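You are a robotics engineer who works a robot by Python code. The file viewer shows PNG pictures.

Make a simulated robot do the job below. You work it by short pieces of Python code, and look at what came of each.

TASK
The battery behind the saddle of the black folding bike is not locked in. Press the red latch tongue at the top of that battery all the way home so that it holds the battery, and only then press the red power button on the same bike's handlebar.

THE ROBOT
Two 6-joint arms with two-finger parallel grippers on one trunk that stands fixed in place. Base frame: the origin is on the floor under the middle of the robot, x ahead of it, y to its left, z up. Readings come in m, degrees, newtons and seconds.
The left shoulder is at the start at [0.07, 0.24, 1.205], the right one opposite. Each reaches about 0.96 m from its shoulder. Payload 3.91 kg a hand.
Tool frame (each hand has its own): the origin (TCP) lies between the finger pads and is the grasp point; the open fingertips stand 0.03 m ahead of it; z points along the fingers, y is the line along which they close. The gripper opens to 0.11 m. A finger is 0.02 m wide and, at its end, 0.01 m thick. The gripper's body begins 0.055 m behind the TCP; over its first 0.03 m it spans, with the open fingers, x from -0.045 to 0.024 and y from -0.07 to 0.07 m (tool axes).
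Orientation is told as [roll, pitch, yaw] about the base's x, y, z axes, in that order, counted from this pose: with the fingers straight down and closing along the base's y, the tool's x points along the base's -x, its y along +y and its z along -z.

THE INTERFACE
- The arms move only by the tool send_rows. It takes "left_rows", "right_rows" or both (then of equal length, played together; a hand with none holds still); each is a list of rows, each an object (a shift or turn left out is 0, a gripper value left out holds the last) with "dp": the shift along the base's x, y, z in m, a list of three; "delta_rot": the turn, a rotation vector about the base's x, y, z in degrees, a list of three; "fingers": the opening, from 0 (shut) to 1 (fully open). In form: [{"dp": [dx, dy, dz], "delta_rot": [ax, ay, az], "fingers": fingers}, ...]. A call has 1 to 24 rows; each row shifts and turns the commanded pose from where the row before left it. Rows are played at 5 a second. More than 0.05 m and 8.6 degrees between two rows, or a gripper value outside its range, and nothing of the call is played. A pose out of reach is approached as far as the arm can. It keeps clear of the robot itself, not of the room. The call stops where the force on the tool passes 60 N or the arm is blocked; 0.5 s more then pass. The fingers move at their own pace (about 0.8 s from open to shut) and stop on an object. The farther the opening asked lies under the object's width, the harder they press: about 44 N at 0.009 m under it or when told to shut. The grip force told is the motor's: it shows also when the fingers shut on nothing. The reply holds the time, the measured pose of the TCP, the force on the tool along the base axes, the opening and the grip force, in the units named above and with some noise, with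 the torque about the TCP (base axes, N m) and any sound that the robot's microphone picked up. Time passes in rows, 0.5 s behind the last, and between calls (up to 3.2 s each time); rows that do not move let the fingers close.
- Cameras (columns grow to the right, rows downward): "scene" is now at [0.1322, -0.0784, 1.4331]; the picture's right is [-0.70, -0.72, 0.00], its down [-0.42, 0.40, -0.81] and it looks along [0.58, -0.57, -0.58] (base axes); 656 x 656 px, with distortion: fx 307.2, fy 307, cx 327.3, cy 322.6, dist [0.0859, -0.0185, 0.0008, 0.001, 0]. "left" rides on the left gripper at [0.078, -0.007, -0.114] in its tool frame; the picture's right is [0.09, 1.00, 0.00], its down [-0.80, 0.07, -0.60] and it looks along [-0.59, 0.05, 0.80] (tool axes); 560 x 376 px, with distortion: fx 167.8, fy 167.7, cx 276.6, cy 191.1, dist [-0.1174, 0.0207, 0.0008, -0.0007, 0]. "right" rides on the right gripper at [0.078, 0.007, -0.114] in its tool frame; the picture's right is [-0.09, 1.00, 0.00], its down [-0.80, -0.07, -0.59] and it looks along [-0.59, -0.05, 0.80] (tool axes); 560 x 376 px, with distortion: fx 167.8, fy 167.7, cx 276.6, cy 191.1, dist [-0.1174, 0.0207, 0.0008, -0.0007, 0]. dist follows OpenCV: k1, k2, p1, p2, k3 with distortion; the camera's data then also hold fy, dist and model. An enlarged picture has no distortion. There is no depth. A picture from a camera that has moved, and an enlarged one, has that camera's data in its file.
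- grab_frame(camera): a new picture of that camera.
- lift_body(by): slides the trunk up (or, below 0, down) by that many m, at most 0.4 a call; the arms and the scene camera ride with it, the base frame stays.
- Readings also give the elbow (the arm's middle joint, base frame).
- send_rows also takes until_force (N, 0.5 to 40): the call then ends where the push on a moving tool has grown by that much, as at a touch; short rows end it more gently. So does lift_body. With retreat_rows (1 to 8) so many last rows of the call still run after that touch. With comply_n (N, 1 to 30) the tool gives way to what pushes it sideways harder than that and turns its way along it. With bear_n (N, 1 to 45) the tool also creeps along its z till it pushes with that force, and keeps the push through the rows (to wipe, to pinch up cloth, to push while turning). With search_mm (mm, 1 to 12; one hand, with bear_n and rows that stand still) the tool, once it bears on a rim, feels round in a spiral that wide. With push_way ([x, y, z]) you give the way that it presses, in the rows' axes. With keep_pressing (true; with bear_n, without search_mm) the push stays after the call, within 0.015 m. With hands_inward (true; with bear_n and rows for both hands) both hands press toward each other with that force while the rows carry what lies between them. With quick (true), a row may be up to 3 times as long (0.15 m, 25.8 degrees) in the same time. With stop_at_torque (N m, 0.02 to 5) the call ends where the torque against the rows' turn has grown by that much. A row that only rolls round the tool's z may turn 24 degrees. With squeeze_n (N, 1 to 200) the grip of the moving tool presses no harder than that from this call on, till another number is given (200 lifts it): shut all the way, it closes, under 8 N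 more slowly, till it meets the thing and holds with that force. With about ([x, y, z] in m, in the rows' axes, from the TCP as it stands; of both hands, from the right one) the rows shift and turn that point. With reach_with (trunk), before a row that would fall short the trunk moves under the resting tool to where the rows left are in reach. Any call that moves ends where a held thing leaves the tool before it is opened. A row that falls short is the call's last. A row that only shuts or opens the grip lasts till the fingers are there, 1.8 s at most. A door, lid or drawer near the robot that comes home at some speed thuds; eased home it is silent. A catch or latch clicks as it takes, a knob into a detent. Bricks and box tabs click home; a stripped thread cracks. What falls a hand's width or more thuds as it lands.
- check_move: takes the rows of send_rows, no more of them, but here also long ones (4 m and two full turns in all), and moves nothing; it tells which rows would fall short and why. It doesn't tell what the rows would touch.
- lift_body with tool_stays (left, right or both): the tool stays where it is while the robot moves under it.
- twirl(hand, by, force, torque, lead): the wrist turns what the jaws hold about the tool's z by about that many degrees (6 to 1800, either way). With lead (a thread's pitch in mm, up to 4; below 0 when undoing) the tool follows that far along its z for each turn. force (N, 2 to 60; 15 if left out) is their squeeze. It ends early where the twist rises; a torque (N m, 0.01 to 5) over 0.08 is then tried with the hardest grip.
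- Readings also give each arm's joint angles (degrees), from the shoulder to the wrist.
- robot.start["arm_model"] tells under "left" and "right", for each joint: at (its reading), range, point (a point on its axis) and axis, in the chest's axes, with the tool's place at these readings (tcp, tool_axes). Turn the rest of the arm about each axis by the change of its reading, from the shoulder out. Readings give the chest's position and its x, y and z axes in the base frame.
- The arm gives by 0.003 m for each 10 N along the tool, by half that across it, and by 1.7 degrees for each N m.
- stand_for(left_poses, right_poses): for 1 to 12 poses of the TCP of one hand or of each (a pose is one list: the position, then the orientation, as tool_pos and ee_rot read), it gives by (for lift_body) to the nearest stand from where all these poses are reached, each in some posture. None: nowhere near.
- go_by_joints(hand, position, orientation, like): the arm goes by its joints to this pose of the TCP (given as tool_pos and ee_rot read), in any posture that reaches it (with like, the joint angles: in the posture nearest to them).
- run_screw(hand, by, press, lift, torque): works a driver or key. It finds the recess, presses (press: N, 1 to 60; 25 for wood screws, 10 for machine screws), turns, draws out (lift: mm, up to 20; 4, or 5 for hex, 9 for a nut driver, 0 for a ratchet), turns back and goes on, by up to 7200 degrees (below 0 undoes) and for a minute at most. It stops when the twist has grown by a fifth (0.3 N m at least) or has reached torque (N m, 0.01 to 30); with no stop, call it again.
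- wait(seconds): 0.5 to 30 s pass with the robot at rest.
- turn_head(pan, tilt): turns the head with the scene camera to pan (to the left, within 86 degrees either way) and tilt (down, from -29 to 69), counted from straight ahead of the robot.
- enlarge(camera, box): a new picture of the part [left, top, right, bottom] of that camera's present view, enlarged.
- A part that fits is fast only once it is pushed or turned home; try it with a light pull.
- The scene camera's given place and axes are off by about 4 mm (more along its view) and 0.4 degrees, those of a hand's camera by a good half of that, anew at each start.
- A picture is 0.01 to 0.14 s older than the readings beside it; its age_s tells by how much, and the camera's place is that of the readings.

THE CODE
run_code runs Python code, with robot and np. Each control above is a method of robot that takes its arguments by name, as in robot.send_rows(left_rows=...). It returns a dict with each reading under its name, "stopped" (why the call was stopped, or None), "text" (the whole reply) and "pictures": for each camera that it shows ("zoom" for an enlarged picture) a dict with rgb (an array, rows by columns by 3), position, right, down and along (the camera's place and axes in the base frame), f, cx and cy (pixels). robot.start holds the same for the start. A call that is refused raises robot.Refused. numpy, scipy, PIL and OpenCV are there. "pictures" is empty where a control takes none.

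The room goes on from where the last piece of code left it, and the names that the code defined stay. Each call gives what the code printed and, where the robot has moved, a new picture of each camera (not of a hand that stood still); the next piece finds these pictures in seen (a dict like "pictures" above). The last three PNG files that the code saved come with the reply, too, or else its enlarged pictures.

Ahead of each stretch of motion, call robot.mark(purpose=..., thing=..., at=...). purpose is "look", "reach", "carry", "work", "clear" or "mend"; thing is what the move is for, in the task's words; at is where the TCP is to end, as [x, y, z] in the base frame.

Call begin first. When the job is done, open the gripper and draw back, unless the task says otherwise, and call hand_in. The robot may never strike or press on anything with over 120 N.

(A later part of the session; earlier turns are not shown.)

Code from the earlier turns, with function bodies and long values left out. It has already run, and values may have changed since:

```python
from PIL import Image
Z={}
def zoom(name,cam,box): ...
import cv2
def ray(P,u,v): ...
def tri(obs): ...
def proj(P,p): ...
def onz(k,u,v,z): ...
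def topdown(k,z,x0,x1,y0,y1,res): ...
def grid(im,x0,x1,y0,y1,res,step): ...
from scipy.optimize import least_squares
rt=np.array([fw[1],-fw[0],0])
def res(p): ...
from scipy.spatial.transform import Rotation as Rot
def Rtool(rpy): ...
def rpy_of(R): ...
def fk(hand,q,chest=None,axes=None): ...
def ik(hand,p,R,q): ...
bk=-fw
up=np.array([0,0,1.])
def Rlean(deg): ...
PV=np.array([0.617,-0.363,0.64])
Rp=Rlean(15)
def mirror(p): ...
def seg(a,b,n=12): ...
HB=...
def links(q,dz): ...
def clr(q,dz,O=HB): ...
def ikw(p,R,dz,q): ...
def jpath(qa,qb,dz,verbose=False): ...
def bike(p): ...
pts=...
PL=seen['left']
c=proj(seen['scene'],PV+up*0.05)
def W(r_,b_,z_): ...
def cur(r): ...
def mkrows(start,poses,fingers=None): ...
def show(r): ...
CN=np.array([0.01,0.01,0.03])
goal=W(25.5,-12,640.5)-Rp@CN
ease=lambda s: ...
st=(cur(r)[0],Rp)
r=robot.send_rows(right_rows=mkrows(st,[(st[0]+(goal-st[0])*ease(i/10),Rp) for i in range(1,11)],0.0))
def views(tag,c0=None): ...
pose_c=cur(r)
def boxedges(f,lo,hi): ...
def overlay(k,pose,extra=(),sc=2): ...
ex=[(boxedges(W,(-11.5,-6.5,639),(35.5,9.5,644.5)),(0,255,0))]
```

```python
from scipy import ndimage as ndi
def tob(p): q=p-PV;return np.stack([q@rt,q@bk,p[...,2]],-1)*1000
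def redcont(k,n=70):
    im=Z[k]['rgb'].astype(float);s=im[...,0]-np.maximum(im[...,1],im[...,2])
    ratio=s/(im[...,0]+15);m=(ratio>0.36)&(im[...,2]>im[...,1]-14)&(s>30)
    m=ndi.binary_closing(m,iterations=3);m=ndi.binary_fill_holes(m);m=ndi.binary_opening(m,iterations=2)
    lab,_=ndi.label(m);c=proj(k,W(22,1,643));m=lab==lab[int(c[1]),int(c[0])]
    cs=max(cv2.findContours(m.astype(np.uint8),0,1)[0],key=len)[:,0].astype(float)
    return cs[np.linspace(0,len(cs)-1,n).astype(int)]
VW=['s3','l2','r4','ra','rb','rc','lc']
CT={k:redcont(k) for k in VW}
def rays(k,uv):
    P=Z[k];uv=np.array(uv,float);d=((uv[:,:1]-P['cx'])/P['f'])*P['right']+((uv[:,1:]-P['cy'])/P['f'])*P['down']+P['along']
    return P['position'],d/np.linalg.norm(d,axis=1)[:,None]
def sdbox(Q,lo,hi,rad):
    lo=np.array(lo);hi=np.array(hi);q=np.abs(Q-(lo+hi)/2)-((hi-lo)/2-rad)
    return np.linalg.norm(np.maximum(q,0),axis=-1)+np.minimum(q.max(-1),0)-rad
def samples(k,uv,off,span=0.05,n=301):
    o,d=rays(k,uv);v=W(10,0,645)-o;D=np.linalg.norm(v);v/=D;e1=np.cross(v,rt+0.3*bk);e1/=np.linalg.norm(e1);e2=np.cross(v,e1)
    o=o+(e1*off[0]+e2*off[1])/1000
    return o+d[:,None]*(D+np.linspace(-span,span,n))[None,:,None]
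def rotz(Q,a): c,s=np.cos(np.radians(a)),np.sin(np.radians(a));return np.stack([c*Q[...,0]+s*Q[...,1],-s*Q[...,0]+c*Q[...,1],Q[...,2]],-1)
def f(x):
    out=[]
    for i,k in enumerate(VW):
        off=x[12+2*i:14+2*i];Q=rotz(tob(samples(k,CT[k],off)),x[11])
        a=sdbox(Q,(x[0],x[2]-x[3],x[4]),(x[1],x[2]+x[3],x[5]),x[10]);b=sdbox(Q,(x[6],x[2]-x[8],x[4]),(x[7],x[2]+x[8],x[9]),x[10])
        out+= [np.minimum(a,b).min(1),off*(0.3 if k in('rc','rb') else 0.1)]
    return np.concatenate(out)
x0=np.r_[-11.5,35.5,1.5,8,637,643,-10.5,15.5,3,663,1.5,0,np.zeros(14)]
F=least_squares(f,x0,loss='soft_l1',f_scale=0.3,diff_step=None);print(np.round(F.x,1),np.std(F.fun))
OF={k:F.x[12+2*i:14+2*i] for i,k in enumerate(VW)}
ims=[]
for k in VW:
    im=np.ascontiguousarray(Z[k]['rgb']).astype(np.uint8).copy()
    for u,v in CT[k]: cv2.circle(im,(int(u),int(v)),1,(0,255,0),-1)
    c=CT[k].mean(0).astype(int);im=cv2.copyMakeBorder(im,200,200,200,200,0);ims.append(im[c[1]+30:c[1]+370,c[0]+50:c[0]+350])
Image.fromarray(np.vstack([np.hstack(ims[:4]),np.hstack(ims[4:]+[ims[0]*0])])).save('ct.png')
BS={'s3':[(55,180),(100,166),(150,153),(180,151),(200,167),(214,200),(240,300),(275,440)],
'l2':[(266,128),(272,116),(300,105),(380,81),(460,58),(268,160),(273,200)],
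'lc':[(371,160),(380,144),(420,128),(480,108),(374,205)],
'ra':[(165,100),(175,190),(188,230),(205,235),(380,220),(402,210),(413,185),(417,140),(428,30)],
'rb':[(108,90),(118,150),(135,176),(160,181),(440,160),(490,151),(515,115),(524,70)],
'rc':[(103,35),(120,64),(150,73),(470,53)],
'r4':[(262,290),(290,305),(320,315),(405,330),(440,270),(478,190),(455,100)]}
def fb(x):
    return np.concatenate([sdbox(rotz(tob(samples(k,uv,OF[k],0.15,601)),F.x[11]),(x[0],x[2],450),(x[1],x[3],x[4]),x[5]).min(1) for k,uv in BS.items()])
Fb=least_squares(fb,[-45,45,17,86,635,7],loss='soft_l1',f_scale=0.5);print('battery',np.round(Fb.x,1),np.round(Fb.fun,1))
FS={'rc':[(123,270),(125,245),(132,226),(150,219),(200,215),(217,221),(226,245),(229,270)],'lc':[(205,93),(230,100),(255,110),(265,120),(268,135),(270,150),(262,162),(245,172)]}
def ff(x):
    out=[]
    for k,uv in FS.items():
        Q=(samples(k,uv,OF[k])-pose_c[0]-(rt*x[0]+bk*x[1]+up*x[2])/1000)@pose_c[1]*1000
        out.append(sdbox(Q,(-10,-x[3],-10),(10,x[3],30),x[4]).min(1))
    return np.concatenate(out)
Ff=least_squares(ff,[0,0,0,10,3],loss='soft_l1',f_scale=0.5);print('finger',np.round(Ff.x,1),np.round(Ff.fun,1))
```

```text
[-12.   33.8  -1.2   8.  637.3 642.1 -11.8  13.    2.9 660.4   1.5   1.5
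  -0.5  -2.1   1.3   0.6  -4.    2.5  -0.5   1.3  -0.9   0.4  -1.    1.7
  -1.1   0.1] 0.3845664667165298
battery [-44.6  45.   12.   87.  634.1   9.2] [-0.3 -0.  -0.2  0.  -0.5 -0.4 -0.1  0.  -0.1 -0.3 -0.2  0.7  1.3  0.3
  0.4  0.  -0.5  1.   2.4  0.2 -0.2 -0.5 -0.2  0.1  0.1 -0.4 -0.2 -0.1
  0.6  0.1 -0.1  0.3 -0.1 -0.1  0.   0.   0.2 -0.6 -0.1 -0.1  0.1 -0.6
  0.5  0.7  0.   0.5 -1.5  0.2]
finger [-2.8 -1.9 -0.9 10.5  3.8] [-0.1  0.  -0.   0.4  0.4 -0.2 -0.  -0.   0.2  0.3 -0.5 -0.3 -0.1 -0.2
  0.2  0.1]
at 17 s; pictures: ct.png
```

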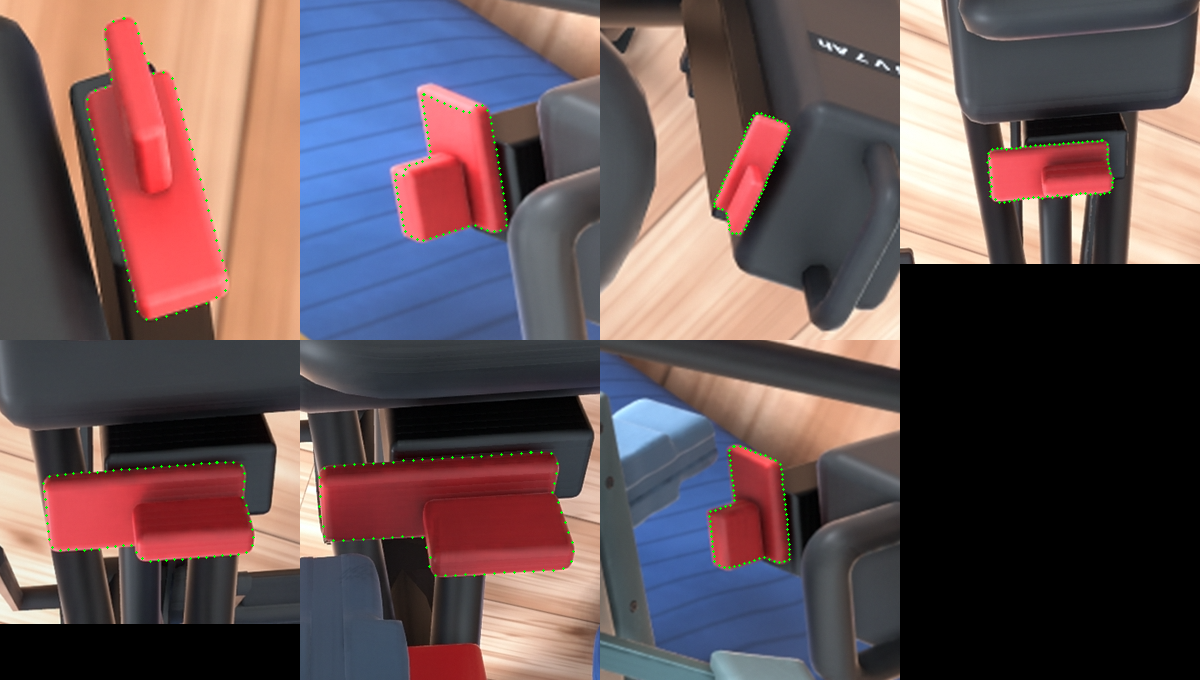

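```python
def Cp(r_,b_,z_,lean): R=Rlean(lean);return (W(r_,b_,z_)-R@CN,R)
def arc(phi,L=23.5):
    c,s=np.cos(np.radians(phi)),np.sin(np.radians(phi));return 3+L*c+8*s,0.7+L*s-8*c
ZP=637.2
path=[Cp(26.2,-10,638.6,15),Cp(26.4,-8.8,637,15)]
for ph in [2,9,16,24,32,40,48,55,62,68,73,77,80.5]:
    path.append(Cp(*arc(ph),ZP,15-13*ph/80.5))
re,be=arc(80.5)
for i in range(1,10): path.append(Cp(re-0.8*i,min(be+0.4*i,24.5),ZP,2))
robot.mark(purpose='work',thing='red latch tongue at the top of the battery',at=[float(v) for v in Cp(11,24.5,ZP,2)[0]])
st=cur(r)
r=robot.send_rows(right_rows=mkrows(st,path),until_force=6);show(r)
views('d',W(10,10,650));pose_d=cur(r)
```

```text
time: 20.6
right_tool_pos: [0.5966, -0.3407, 0.6669]
right_ee_rot: [0.1, -2.3, -113.6]
right_contact_force: [-1.1, -0.6, 0.5]
right_ft_torque: [0.03, 0.03, 0.01]
right_opening: 0.0
right_gripper_force: 32.6
right_joint angles: [20.1, 8.6, 0.0, 66.5, 5.3, -86.7, 110.4]
right_elbow: [0.2284, -0.3027, 0.9042]
right joints allow a turn about the tool's z of: [60.0, -280.0]
chest position: [0.0189, -0.0137, 1.2814]
stopped in row 17 (right hand): the force on the tool changed by as much as was asked; the commanded pose now lies on the row's line, as far along as the tool got
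stopped stopped in row 17 (right hand): the force on the tool changed by as much as was asked; the commanded pose now lies on the row's line, as far along as the tool got
tip [ 27.6  11.1 636.9] corner [ 17.6  21.1 636.5]
at 21 s; pictures: scene, right, 059_zoom.png, 061_zoom.png, 063_zoom.png
```

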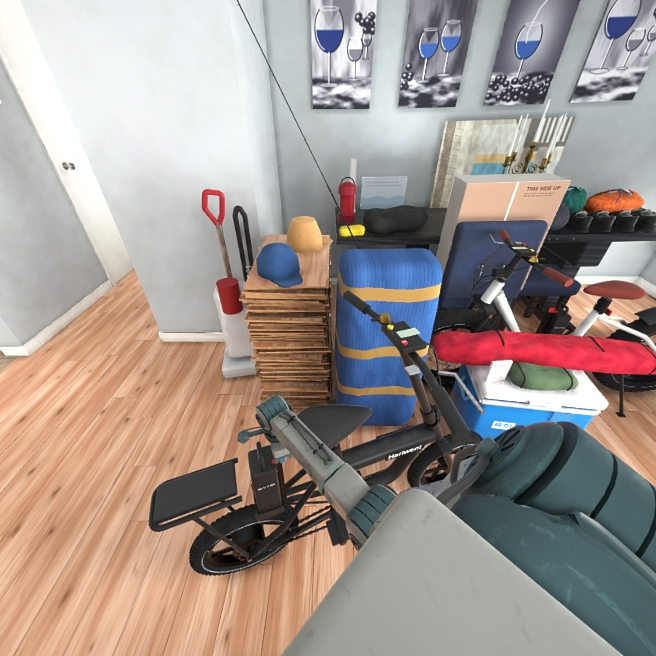

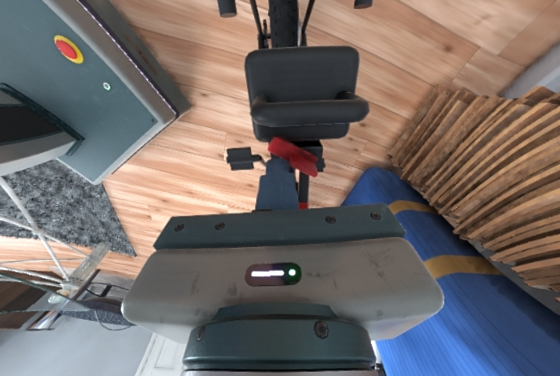

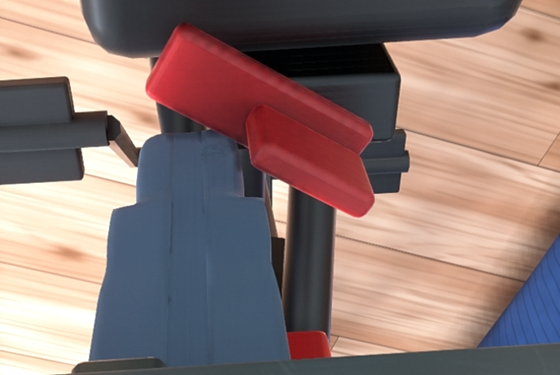

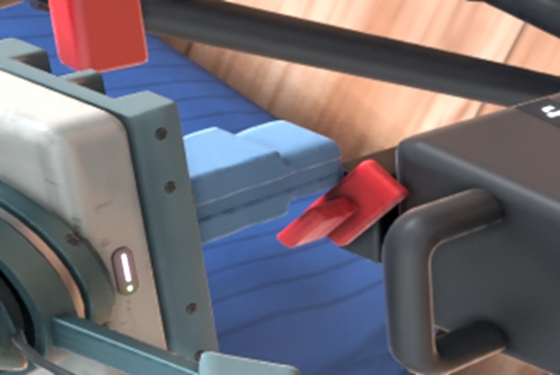

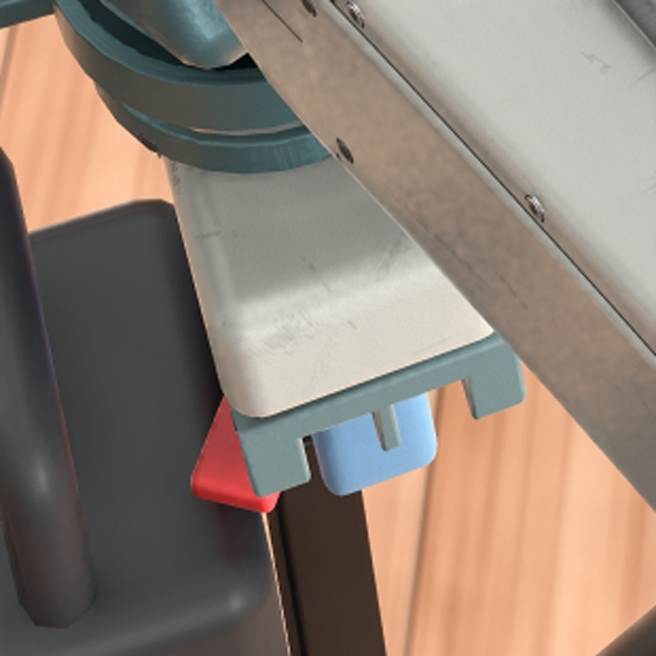

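```python
def redcont2(k,seed,n=80):
    im=Z[k]['rgb'].astype(float);s=im[...,0]-np.maximum(im[...,1],im[...,2])
    ratio=s/(im[...,0]+15);m=(ratio>0.33)&(im[...,2]>im[...,1]-14)&(s>25)
    m=ndi.binary_closing(m,iterations=3);m=ndi.binary_fill_holes(m);m=ndi.binary_opening(m,iterations=2)
    lab,_=ndi.label(m);m=lab==lab[int(seed[1]),int(seed[0])]
    cs=max(cv2.findContours(m.astype(np.uint8),0,1)[0],key=len)[:,0].astype(float)
    return cs[np.linspace(0,len(cs)-1,n).astype(int)]
def fitlatch(cts,x0):
    def f(x):
        out=[]
        for k,(uv,off) in cts.items():
            Q=rotz(tob(samples(k,uv,off,0.08,481))-[x[0],x[1],x[3]],x[2])
            a=sdbox(Q,(-12.3,-8,637.3),(33.5,8,642.1),1.5);b=sdbox(Q,(-12.1,-2.9,637.3),(12.7,2.9,660.4),1.5)
            out.append(np.minimum(a,b).min(1))
        return np.concatenate(out)
    G=least_squares(f,x0,loss='cauchy',f_scale=0.5);return G.x,np.median(np.abs(G.fun))
x,e=fitlatch({'rd':(redcont2('rd',(210,80)),OF['rc']),'ld':(redcont2('ld',(375,195)),OF['lc'])},[0,18,38,0]);print(x,e)
print('pivot in reading frame',x[:2]+[2.8,1.9])
zoom('se','scene',[140,270,500,600]);zoom('le','left',[0,50,225,200]);zoom('sf','scene',[385,320,425,360])
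print('ON now',onz('sf',328,328,1.0104))
```

```text
[ 2.1036 16.535  34.0863 -1.2216] 0.2796278761623491
pivot in reading frame [ 4.9036 18.435 ]
ON now [ 0.4415 -0.6546  1.0104]
at 21 s; pictures: 065_zoom.png, 066_zoom.png, 067_zoom.png
```

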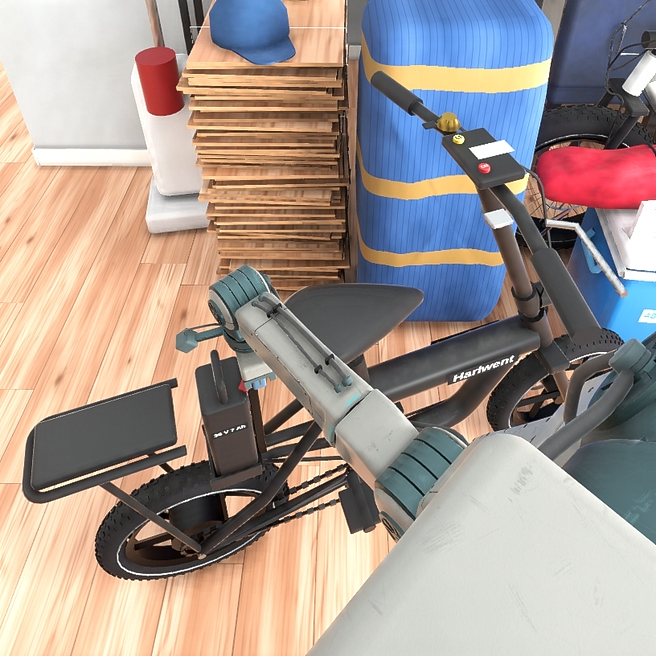

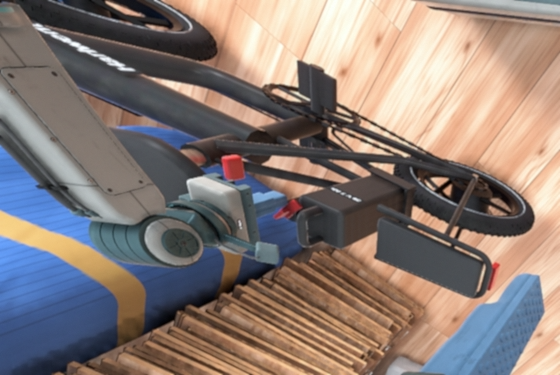

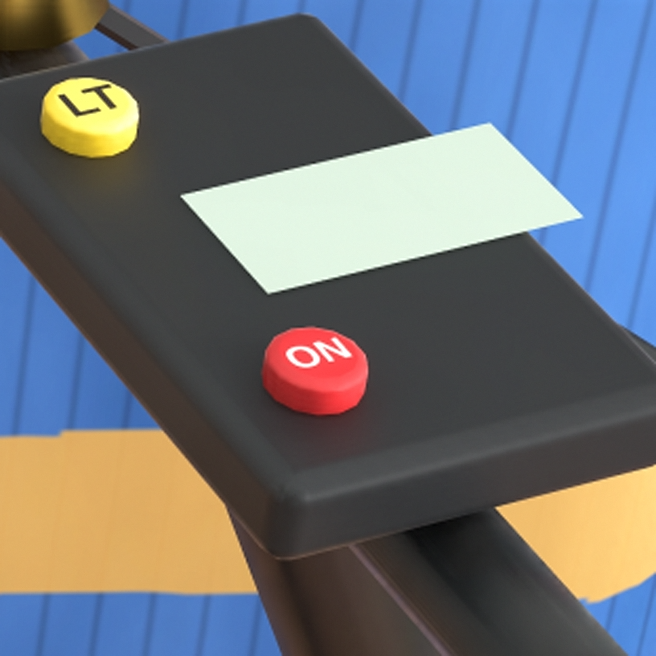

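```python
pv=np.array([4.9,18.4])
def arc2(phi,L,gap=0):
    c,s=np.cos(np.radians(phi)),np.sin(np.radians(phi));return pv[0]+L*c+(8+gap)*s,pv[1]+L*s-(8+gap)*c
ZP=636.8
path=[Cp(*arc2(*a),ZP,2) for a in [(34,14,0.5),(34,19,1.5),(34,24,1.5),(34,28,1),(34,29.5,0),(38,29,0),(43,28.2,0),(48,27.4,0),(54,26.7,0),(60,26.1,0),(66,25.6,0),(70,25.3,0)]]
robot.mark(purpose='work',thing='red latch tongue at the top of the battery',at=[float(v) for v in Cp(*arc2(91.5,24.5),ZP,2)[0]])
r=robot.send_rows(right_rows=mkrows(cur(r),path),until_force=8);show(r)
views('g',W(10,25,650));pose_g=cur(r)
```

```text
time: 23.4
right_tool_pos: [0.5997, -0.3229, 0.6681]
right_ee_rot: [0.0, -1.9, -113.7]
right_contact_force: [-1.6, 1.7, -0.4]
right_ft_torque: [0.0, 0.1, 0.02]
right_opening: 0.0
right_gripper_force: 32.2
right_joint angles: [20.4, 6.9, 0.0, 66.5, 4.3, -86.8, 111.1]
right_elbow: [0.2298, -0.2893, 0.9053]
right joints allow a turn about the tool's z of: [60.0, -280.0]
chest position: [0.0186, -0.0134, 1.2814]
stopped None
tip [ 31.9  28.8 638.1] corner [ 21.9  38.8 637.8]
at 23 s; pictures: scene, right, 070_zoom.png, 072_zoom.png, 074_zoom.png
```

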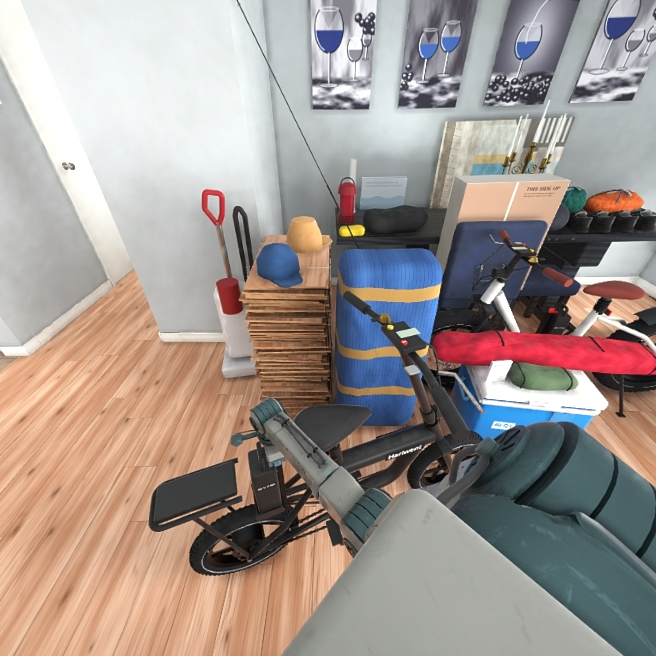

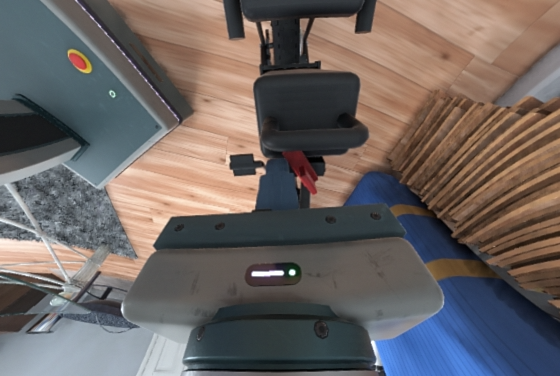

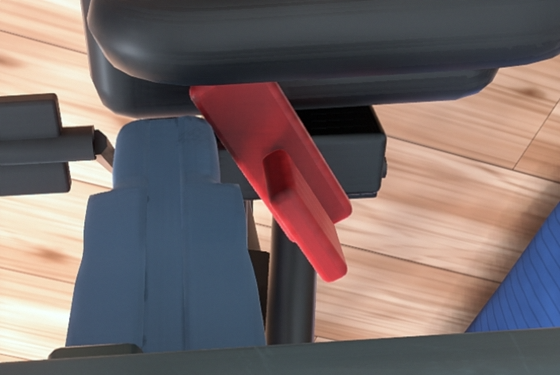

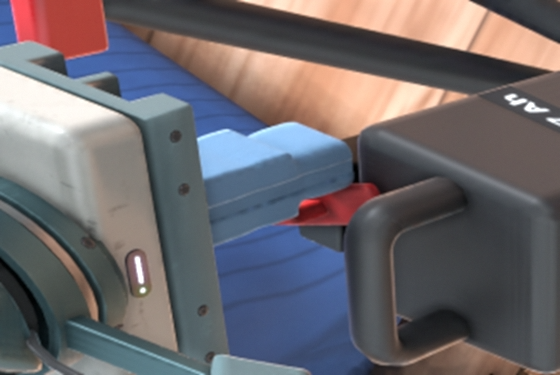

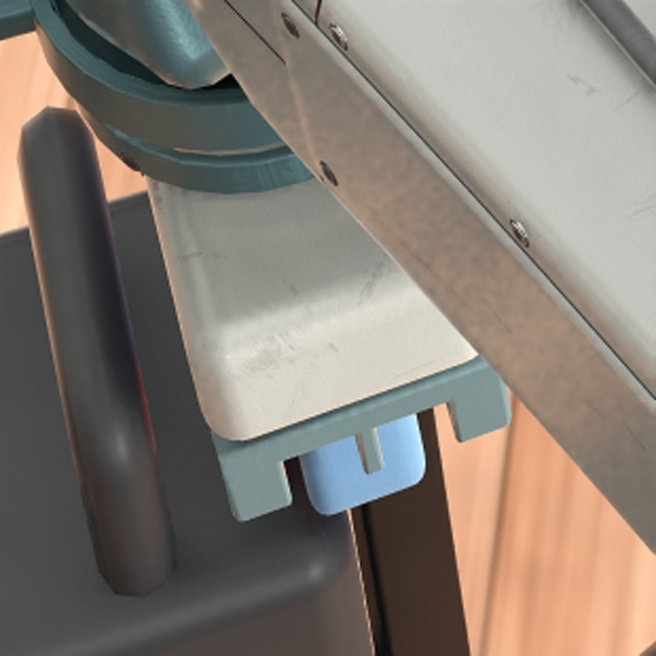

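```python
uv=redcont2('rg',(240,120));uv=uv[uv[:,1]>92]
uv2=redcont2('lg',(335,208),30)
x,e=fitlatch({'rg':(uv,OF['rc'])},[2,16.5,62,-1]);print(x,e)
path=[Cp(*a,2) for a in [(20,40.5,637.2),(18,42,636.8),(16.3,43.2,636.8),(15,44,636.8),(14,44.4,636.8)]]+[Cp(14-0.7*i,44.5,636.8,2) for i in range(1,13)]
r=robot.send_rows(right_rows=mkrows(Cp(21.3,39.3,637.6,2),path),until_force=7);show(r)
views('h',W(10,25,650));pose_h=cur(r)
```

```text
[ 2.2079 16.836  61.9532 -1.7861] 0.12216369832004093
time: 27.7
right_tool_pos: [0.6129, -0.3242, 0.6671]
right_ee_rot: [-0.4, -1.9, -114.0]
right_contact_force: [-3.4, 1.2, 0.0]
right_ft_torque: [-0.01, 0.06, -0.04]
right_opening: 0.0
right_gripper_force: 32.1
right_joint angles: [22.9, 6.7, 0.0, 62.6, 4.1, -85.9, 111.0]
right_elbow: [0.2469, -0.2893, 0.9113]
right joints allow a turn about the tool's z of: [60.0, -280.0]
chest position: [0.0177, -0.0125, 1.282]
heard: click
stopped in row 17 (right hand): the force on the tool changed by as much as was asked; the commanded pose now lies on the row's line, as far along as the tool got
stopped stopped in row 17 (right hand): the force on the tool changed by as much as was asked; the commanded pose now lies on the row's line, as far along as the tool got
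tip [ 19.5  32.9 637.1] corner [  9.4  42.8 636.7]
at 28 s; pictures: scene, right, 078_zoom.png, 080_zoom.png, 082_zoom.png
```

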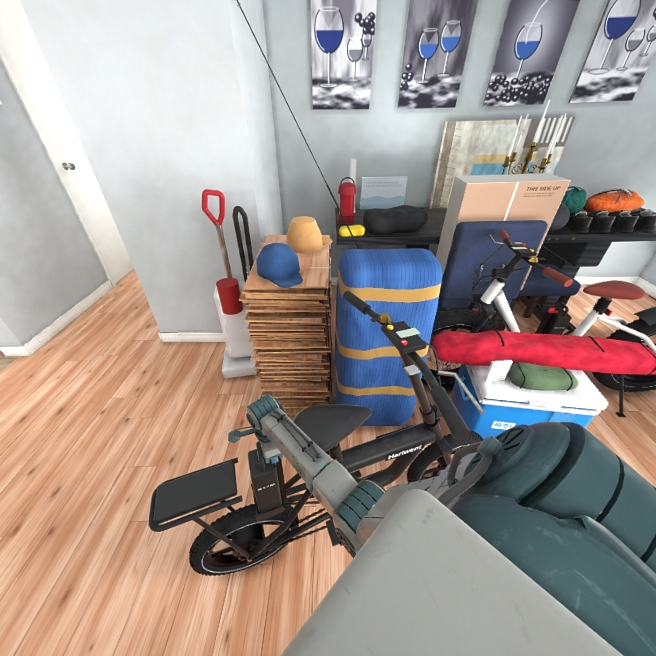

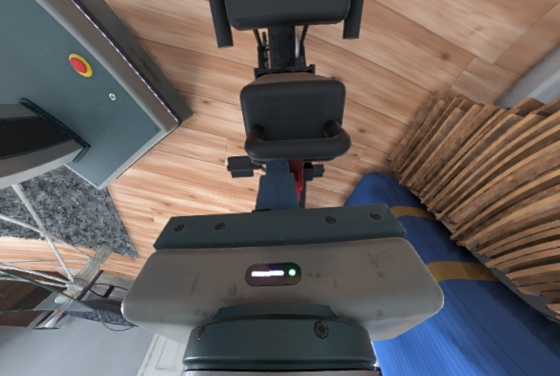

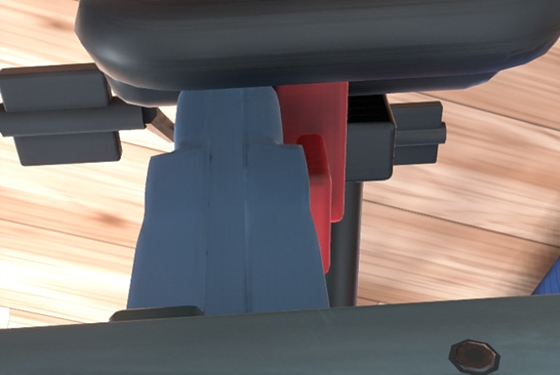

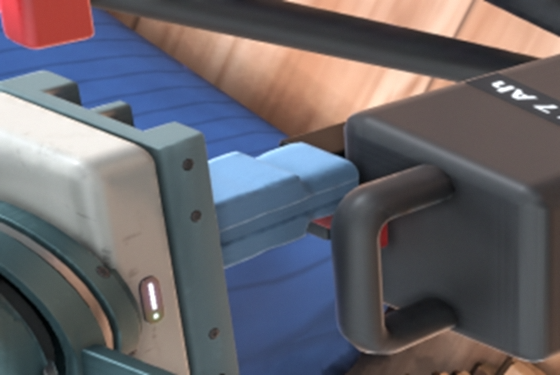

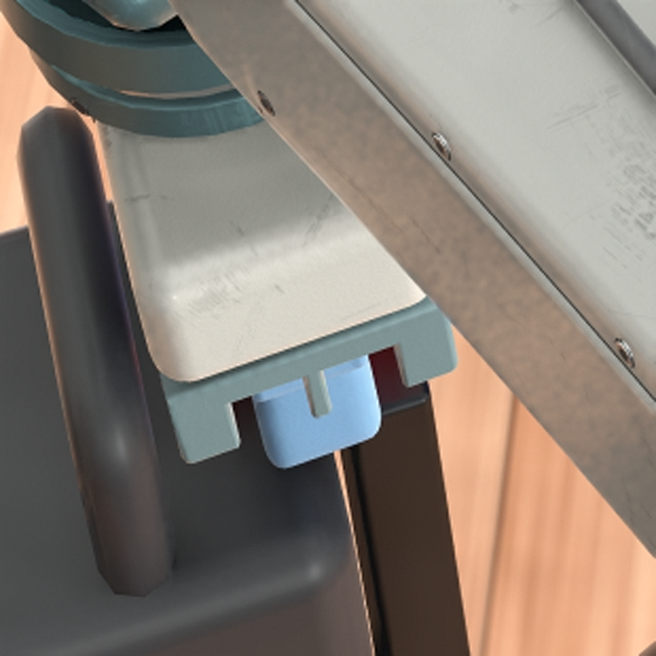

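```python
im=Z['rh']['rgb'].astype(float);s=im[...,0]-im[...,1]
E=[]
for v in range(90,210,4):
    row=s[v,335:360];th=(row[:5].mean()+row[-5:].mean())/2;i=np.argmax(row<th);E.append(tob(onz('rh',335+i-1+(row[i-1]-th)/(row[i-1]-row[i]),v,0.641))[:2])
E=np.array(E);k=np.polyfit(E[:,1],E[:,0],1);print('tongue angle',90-np.degrees(np.arctan(k[0])),'(open was 1.5)')
# way to the button
BT=onz('sf',315,360,1.0104);print('button',BT)
sh=bk*0.017;HB2=HB+sh
Rv=Rlean(0)
pa=cur(r)[0]
pb=W(30,30,637+30+75)
from scipy.interpolate import CubicSpline
pc=pb+up*0.16
way=np.array([pc,(0.585,-0.375,0.99),(0.545,-0.47,1.065),(0.48,-0.585,1.092),BT+up*0.07])
d=np.r_[0,np.cumsum(np.linalg.norm(np.diff(way,axis=0),axis=1))];cs=CubicSpline(d/d[-1],way,bc_type='natural');print(d[-1])
q=np.array(r['right_joint angles'])
for s_ in np.linspace(0,1,13):
    q,c=ikw(cs(s_),Rv,0.235,q);print(cs(s_),np.round(q),'%.0e'%c,clr(q,0.235,HB2))
```

```text
tongue angle 91.67465317908741 (open was 1.5)
button [ 0.4383 -0.6465  1.0104]
0.4407448018670809
[ 0.6015 -0.3235  0.902 ] [ 20.   8.   0.  78.   8. -98. 112.] 8e-27 [0.2237 0.2237 0.3736]
[ 0.5965 -0.3401  0.9348] [  20.   10.    0.   83.   10. -103.  112.] 3e-19 [0.2078 0.2078 0.3567]
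[ 0.5908 -0.3582  0.9663] [  20.   13.    0.   87.   13. -107.  113.] 2e-19 [0.1908 0.1908 0.3382]
[ 0.5835 -0.3792  0.9952] [  20.   17.    0.   90.   17. -111.  114.] 2e-19 [0.1721 0.1721 0.3163]
[ 0.5741 -0.4039  1.0206] [  20.   21.    0.   93.   22. -113.  115.] 4e-19 [0.1531 0.1531 0.2903]
[ 0.5626 -0.4316  1.0424] [  20.   27.    0.   96.   28. -115.  116.] 7e-19 [0.139  0.139  0.2616]
[ 0.5492 -0.4613  1.0605] [  19.   33.    0.   97.   34. -115.  118.] 2e-18 [0.1371 0.1371 0.2318]
[ 0.5338 -0.4923  1.075 ] [  17.   39.    0.   98.   41. -113.  119.] 5e-18 [0.1532 0.1532 0.2015]
[ 0.5168 -0.5238  1.0854] [  14.   46.    0.   99.   48. -110.  120.] 2e-17 [0.1865 0.1865 0.1712]
[ 0.4985 -0.5553  1.0912] [  10.   53.    0.   98.   55. -105.  121.] 8e-17 [0.23   0.2279 0.1412]
[ 0.4791 -0.5864  1.0919] [  5.  61.   0.  98.  61. -99. 120.] 5e-16 [0.2757 0.2648 0.1117]
[ 0.4589 -0.6167  1.0875] [ -2.  69.   0.  96.  68. -90. 120.] 3e-15 [0.3299 0.2901 0.0838]
[ 0.4383 -0.6465  1.0804] [-12.  78.   0.  94.  77. -79. 118.] 1e-27 [0.3933 0.2816 0.0626]
at 28 s; pictures: none, as the robot has not moved
```

```python
st=cur(r)
robot.mark(purpose='clear',thing='red latch tongue at the top of the battery',at=[float(v) for v in pb])
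path=[(W(*a),Rlean(l)) for a,l in [((23,32.8,667.5),2),((26.5,32.4,671),1.7),((28.5,32,682),1.3),((29.5,31.3,700),0.9),((30,30.6,720),0.5),((30,30.2,735),0.2),((30,30,742),0)]]
r=robot.send_rows(right_rows=mkrows(st,path));show(r)
views('i',W(5,25,650))
```

```text
time: 29.7
right_tool_pos: [0.601, -0.3227, 0.7425]
right_ee_rot: [0.7, 0.0, -113.2]
right_contact_force: [-0.6, -0.4, 0.7]
right_ft_torque: [0.01, -0.05, 0.01]
right_opening: 0.0
right_gripper_force: 32.3
right_joint angles: [19.9, 8.4, 0.0, 78.9, 7.2, -97.5, 111.5]
right_elbow: [0.2261, -0.3017, 0.9042]
right joints allow a turn about the tool's z of: [60.0, -280.0]
chest position: [0.0181, -0.0125, 1.282]
stopped None
tip [ 30.4  30.5 712.5] corner [ 20.5  40.6 712.6]
at 30 s; pictures: scene, right, 086_zoom.png, 088_zoom.png, 090_zoom.png
```

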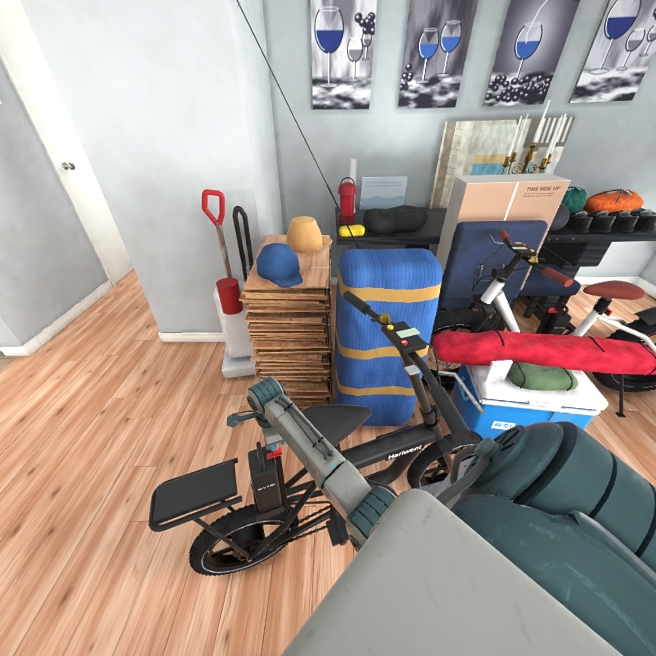

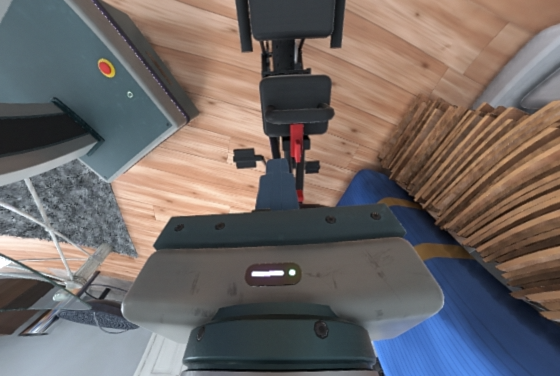

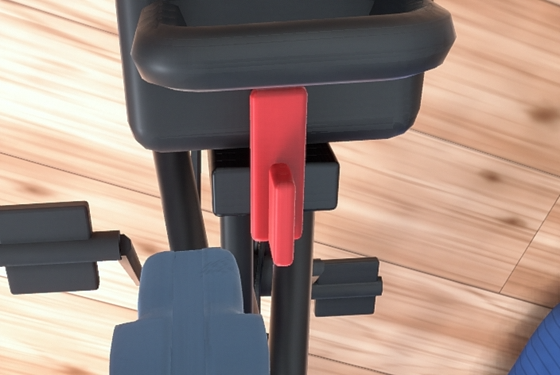

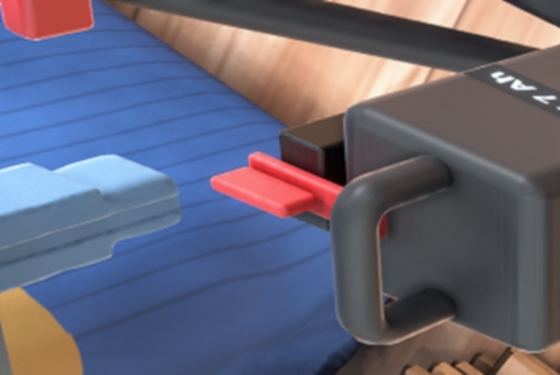

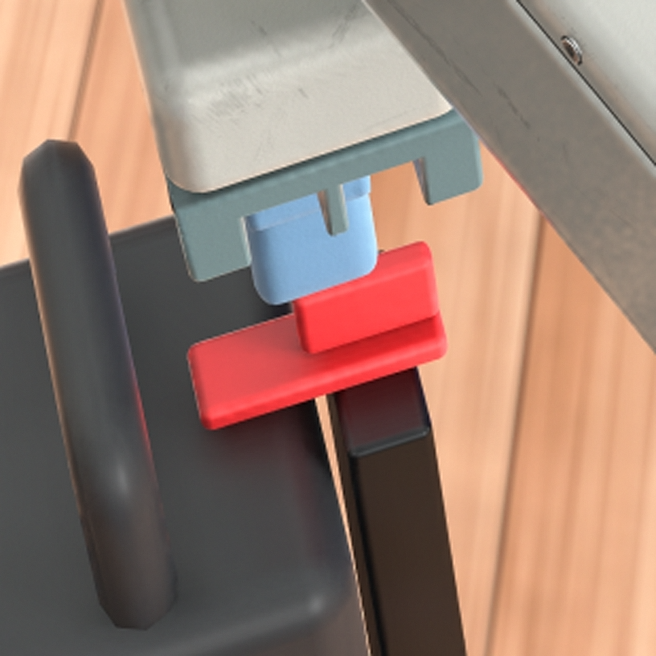

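```python
x,e=fitlatch({'ri':(redcont2('ri',(275,120)),OF['rc'])},[2,16.5,90,-1]);print('latch',x,e)
robot.mark(purpose='reach',thing='red power button on the handlebar',at=[float(v) for v in BT+up*0.07])
r=robot.lift_body(by=0.16);show(r)
dzn=r['chest position'][2]-robot.start['chest position'][2]
pc=cur(r)[0]
way=np.array([pc,(0.612,-0.36,1.0),(0.59,-0.455,1.085),(0.51,-0.575,1.105),BT+up*0.07])
d=np.r_[0,np.cumsum(np.linalg.norm(np.diff(way,axis=0),axis=1))];cs=CubicSpline(d/d[-1],way,bc_type='natural');print(d[-1])
q=np.array(r['right_joint angles']);path=[]
for i in range(1,21):
    s_=0.35*i/20+0.65*ease(i/20);R=Rot.from_rotvec([0,-11*np.sin(np.pi*s_)**2,0],degrees=True).as_matrix()@Rv;path.append((cs(s_),R))
    q,c=ikw(cs(s_),R,dzn,q);print(cs(s_),np.round(q),'%.0e'%c,clr(q,dzn,HB2))
rowsB=mkrows(cur(r),path)
print(robot.check_move(right_rows=rowsB+[{'dp':[0,0,-0.046]}])['text'])
```

```text
latch [ 2.4126 18.2629 91.4132 -1.0952] 0.09126411833365555
time: 32.3
right_tool_pos: [0.6023, -0.3225, 0.9014]
right_ee_rot: [0.5, 0.1, -113.3]
right_contact_force: [0.1, 0.2, -0.5]
right_ft_torque: [0.02, 0.0, 0.0]
right_opening: 0.0
right_gripper_force: 32.5
right_joint angles: [19.7, 8.3, 0.0, 79.2, 7.3, -97.6, 111.6]
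right_elbow: [0.2272, -0.3018, 1.065]
chest position: [0.02, -0.0137, 1.4419]
stopped None
tip [ 29.4  31.3 871.4] corner [ 19.5  41.3 871.5]
0.4850468012018515
[ 0.6037 -0.3253  0.9115] [ 20.   8.   0.  79.   8. -99. 112.] 6e-15 [0.2226 0.2226 0.3731]
[ 0.6056 -0.3293  0.9253] [  21.    9.    0.   80.    8. -101.  112.] 9e-26 [0.2194 0.2194 0.3705]
[ 0.6077 -0.3346  0.9426] [  21.   10.    0.   82.    9. -103.  112.] 3e-25 [0.215  0.215  0.3667]
[ 0.6099 -0.3418  0.9627] [  22.   11.    0.   85.   11. -105.  113.] 2e-23 [0.2087 0.2087 0.3611]
[ 0.6115 -0.3516  0.985 ] [  22.   13.    0.   87.   12. -106.  113.] 2e-22 [0.1998 0.1998 0.3523]
[ 0.6119 -0.3654  1.0084] [  22.   15.    0.   90.   15. -107.  114.] 2e-21 [0.1873 0.1873 0.3398]
[ 0.6103 -0.384   1.0316] [  22.   18.    0.   93.   19. -108.  115.] 3e-20 [0.1712 0.1712 0.3224]
[ 0.606  -0.4069  1.0535] [  22.   23.    0.   95.   23. -108.  116.] 2e-19 [0.1545 0.1545 0.3014]
[ 0.5984 -0.4332  1.0726] [  22.   28.    0.   97.   29. -107.  117.] 4e-19 [0.1427 0.1427 0.2777]
[ 0.5873 -0.4612  1.0879] [  21.   33.    0.   98.   34. -106.  118.] 6e-19 [0.1425 0.1425 0.2522]
[ 0.5726 -0.4895  1.0987] [  19.   39.    0.   99.   40. -105.  119.] 7e-19 [0.1566 0.1566 0.2258]
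[ 0.5553 -0.517   1.105 ] [  17.   45.    0.   99.   46. -104.  120.] 7e-19 [0.1816 0.1816 0.1991]
[ 0.5367 -0.5428  1.1073] [  14.   50.    0.   98.   51. -103.  120.] 7e-19 [0.2118 0.2118 0.1732]
[ 0.5178 -0.5661  1.1062] [  11.   55.    0.   98.   56. -101.  120.] 5e-19 [0.2392 0.238  0.1489]
[ 0.4996 -0.5864  1.1027] [  8.  59.   0.  97.  60. -98. 120.] 4e-19 [0.2655 0.26   0.1269]
[ 0.4829 -0.6037  1.0978] [  4.  63.   0.  96.  64. -95. 119.] 3e-19 [0.2925 0.2798 0.1064]
[ 0.4681 -0.6183  1.0925] [ -0.  67.   0.  96.  67. -91. 119.] 1e-19 [0.3197 0.292  0.0897]
[ 0.4556 -0.6302  1.0875] [ -4.  71.   0.  95.  71. -87. 118.] 9e-21 [0.3464 0.2903 0.0771]
[ 0.4456 -0.6396  1.0834] [ -9.  74.   0.  95.  74. -83. 118.] 5e-20 [0.3714 0.2852 0.068 ]
[ 0.4383 -0.6465  1.0804] [-12.  78.   0.  94.  77. -79. 118.] 3e-18 [0.3931 0.2816 0.0626]
every row is in reach
at 32 s; pictures: scene, right, left
```

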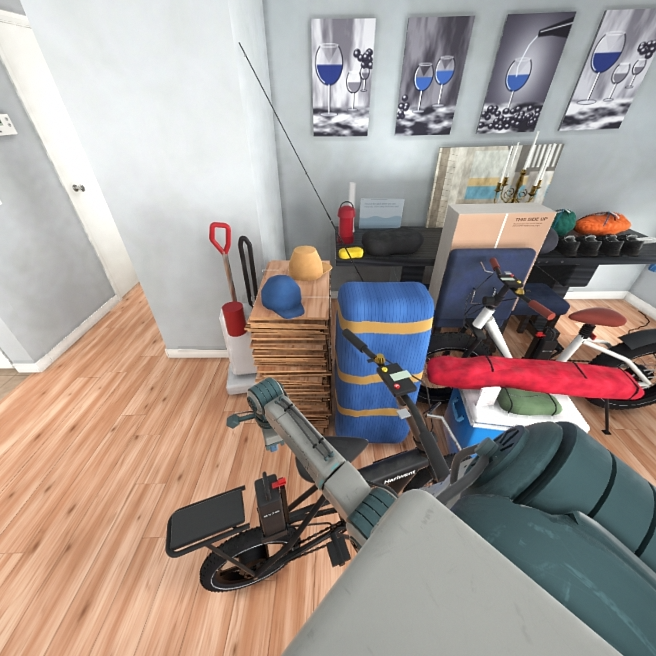

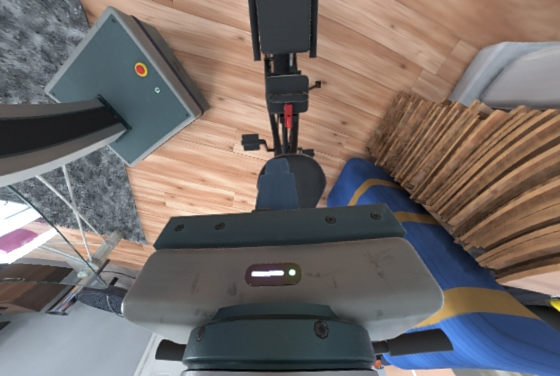

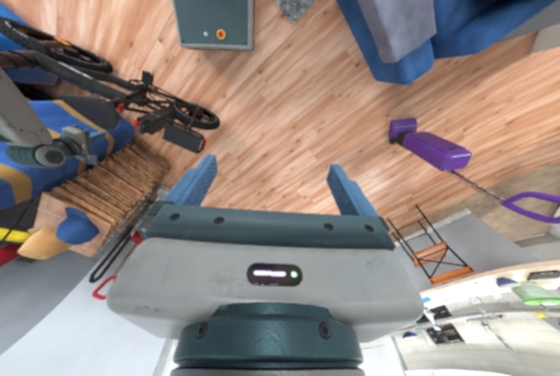

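```python
c=proj(seen['scene'],BT);zoom('sj','scene',[int(c[0]-20),int(c[1]-20),int(c[0]+20),int(c[1]+20)])
robot.mark(purpose='reach',thing='red power button on the handlebar',at=[float(v) for v in BT+up*0.07])
r=robot.send_rows(right_rows=rowsB);show(r)
for cam,w,h in (('right',60,40),('scene',20,20)):
    P=robot.grab_frame(camera=cam)['pictures'][cam];c=proj(P,BT)
    zoom(cam[0]+'k',cam,[int(c[0]-w),int(c[1]-h),int(c[0]+w),int(c[1]+h)])
print(proj('rk',BT),proj('sj',BT))
```

```text
time: 36.7
right_tool_pos: [0.4392, -0.6464, 1.0812]
right_ee_rot: [-0.7, -0.3, -113.2]
right_contact_force: [0.3, -0.4, -0.3]
right_ft_torque: [0.03, 0.04, 0.02]
right_opening: 0.0
right_gripper_force: 32.8
right_joint angles: [-12.5, 78.9, 0.0, 95.0, 77.2, -78.6, 118.4]
right_elbow: [0.0685, -0.643, 1.359]
right joints allow a turn about the tool's z of: [50.0, -280.0]
chest position: [0.0178, -0.0174, 1.4426]
stopped None
tip [  49.9 -331.  1051.2] corner [  40. -321. 1051.]
[280.3536 198.0558] [335.0372 336.3565]
at 37 s; pictures: scene, right, left, 095_zoom.png, 098_zoom.png, 100_zoom.png
```

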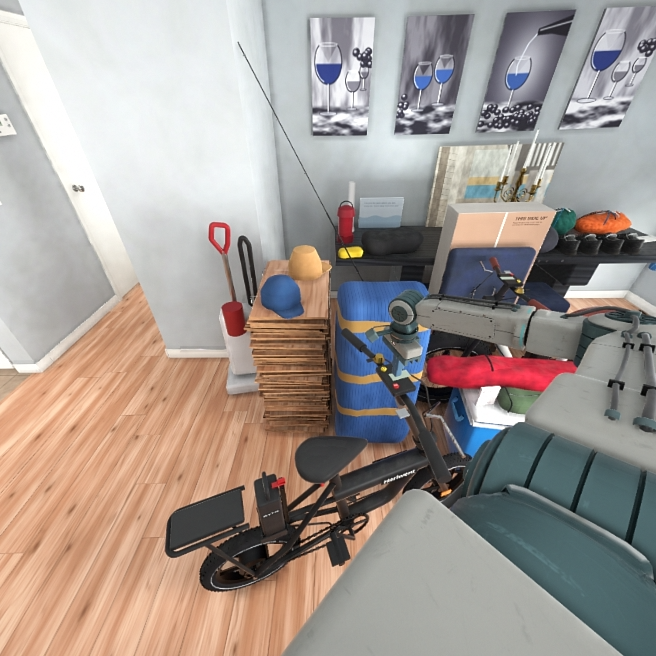

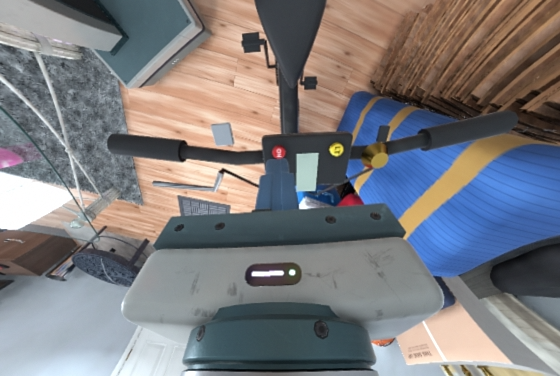

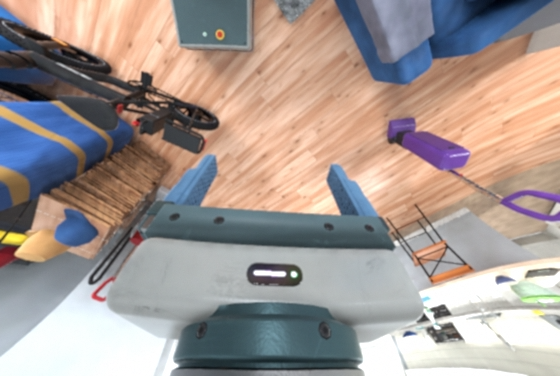

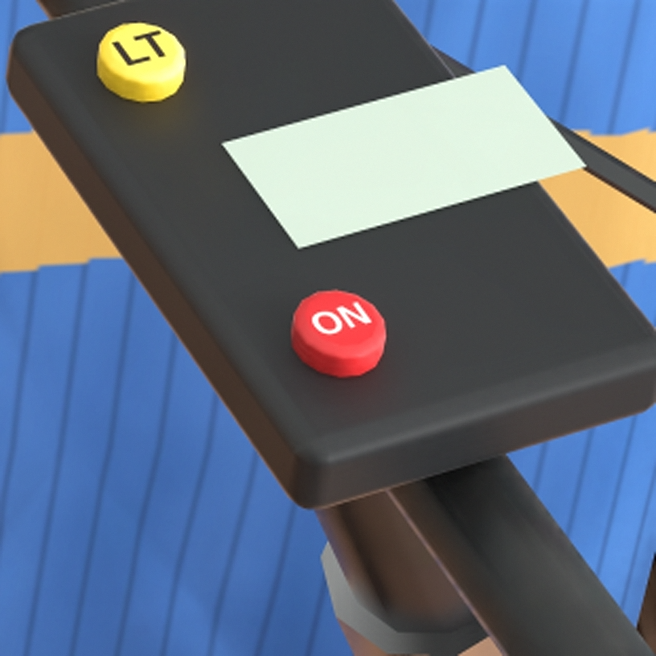

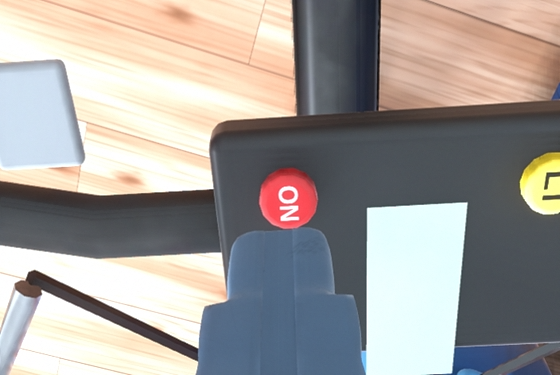

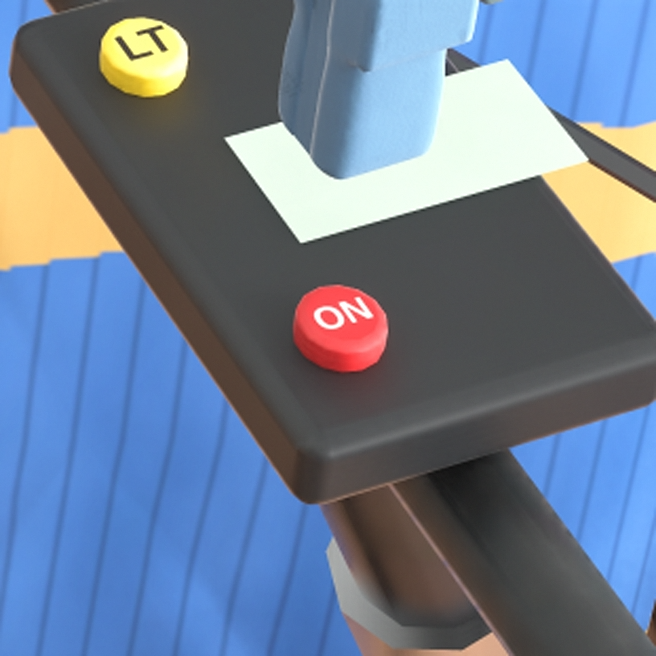

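```python
B2,e=tri([('rk',289,202),('sk',342,319)]);print(B2,e)
st=cur(r);b=B2+up*0.03
path=[(b+up*0.008,Rv),(b+up*0.005,Rv),(b+up*0.003,Rv)]+[(b+up*(0.003-0.0009*i),Rv) for i in range(1,18)]
rows=mkrows(st,path)+[{'dp':[0,0,0.008]},{'dp':[0,0,0.016]},{'dp':[0,0,0.012]}]
robot.mark(purpose='work',thing='red power button on the handlebar',at=[float(v) for v in b])
r=robot.send_rows(right_rows=rows,until_force=9,retreat_rows=3);show(r)
for cam,w,h in (('right',60,40),('scene',20,20)):
    P=robot.grab_frame(camera=cam)['pictures'][cam];c=proj(P,BT)
    zoom(cam[0]+'m',cam,[int(c[0]-w),int(c[1]-h),int(c[0]+w),int(c[1]+h)])
```

```text
[ 0.4395 -0.6491  1.0101] [0.5, 0.5]
time: 43.9
right_tool_pos: [0.4387, -0.6485, 1.0639]
right_ee_rot: [0.1, 0.1, -113.8]
right_contact_force: [-0.2, 0.3, 0.4]
right_ft_torque: [0.0, -0.02, -0.01]
right_opening: 0.0
right_gripper_force: 32.2
right_joint angles: [-11.9, 76.0, 0.0, 93.8, 74.6, -78.3, 117.7]
right_elbow: [0.0709, -0.6392, 1.3374]
right joints allow a turn about the tool's z of: [60.0, -280.0]
chest position: [0.0177, -0.0172, 1.4426]
heard: click
stopped None
tip [  49.1 -332.9 1033.9] corner [  39.1 -323.  1033.9]
at 44 s; pictures: scene, right, 104_zoom.png, 106_zoom.png
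```

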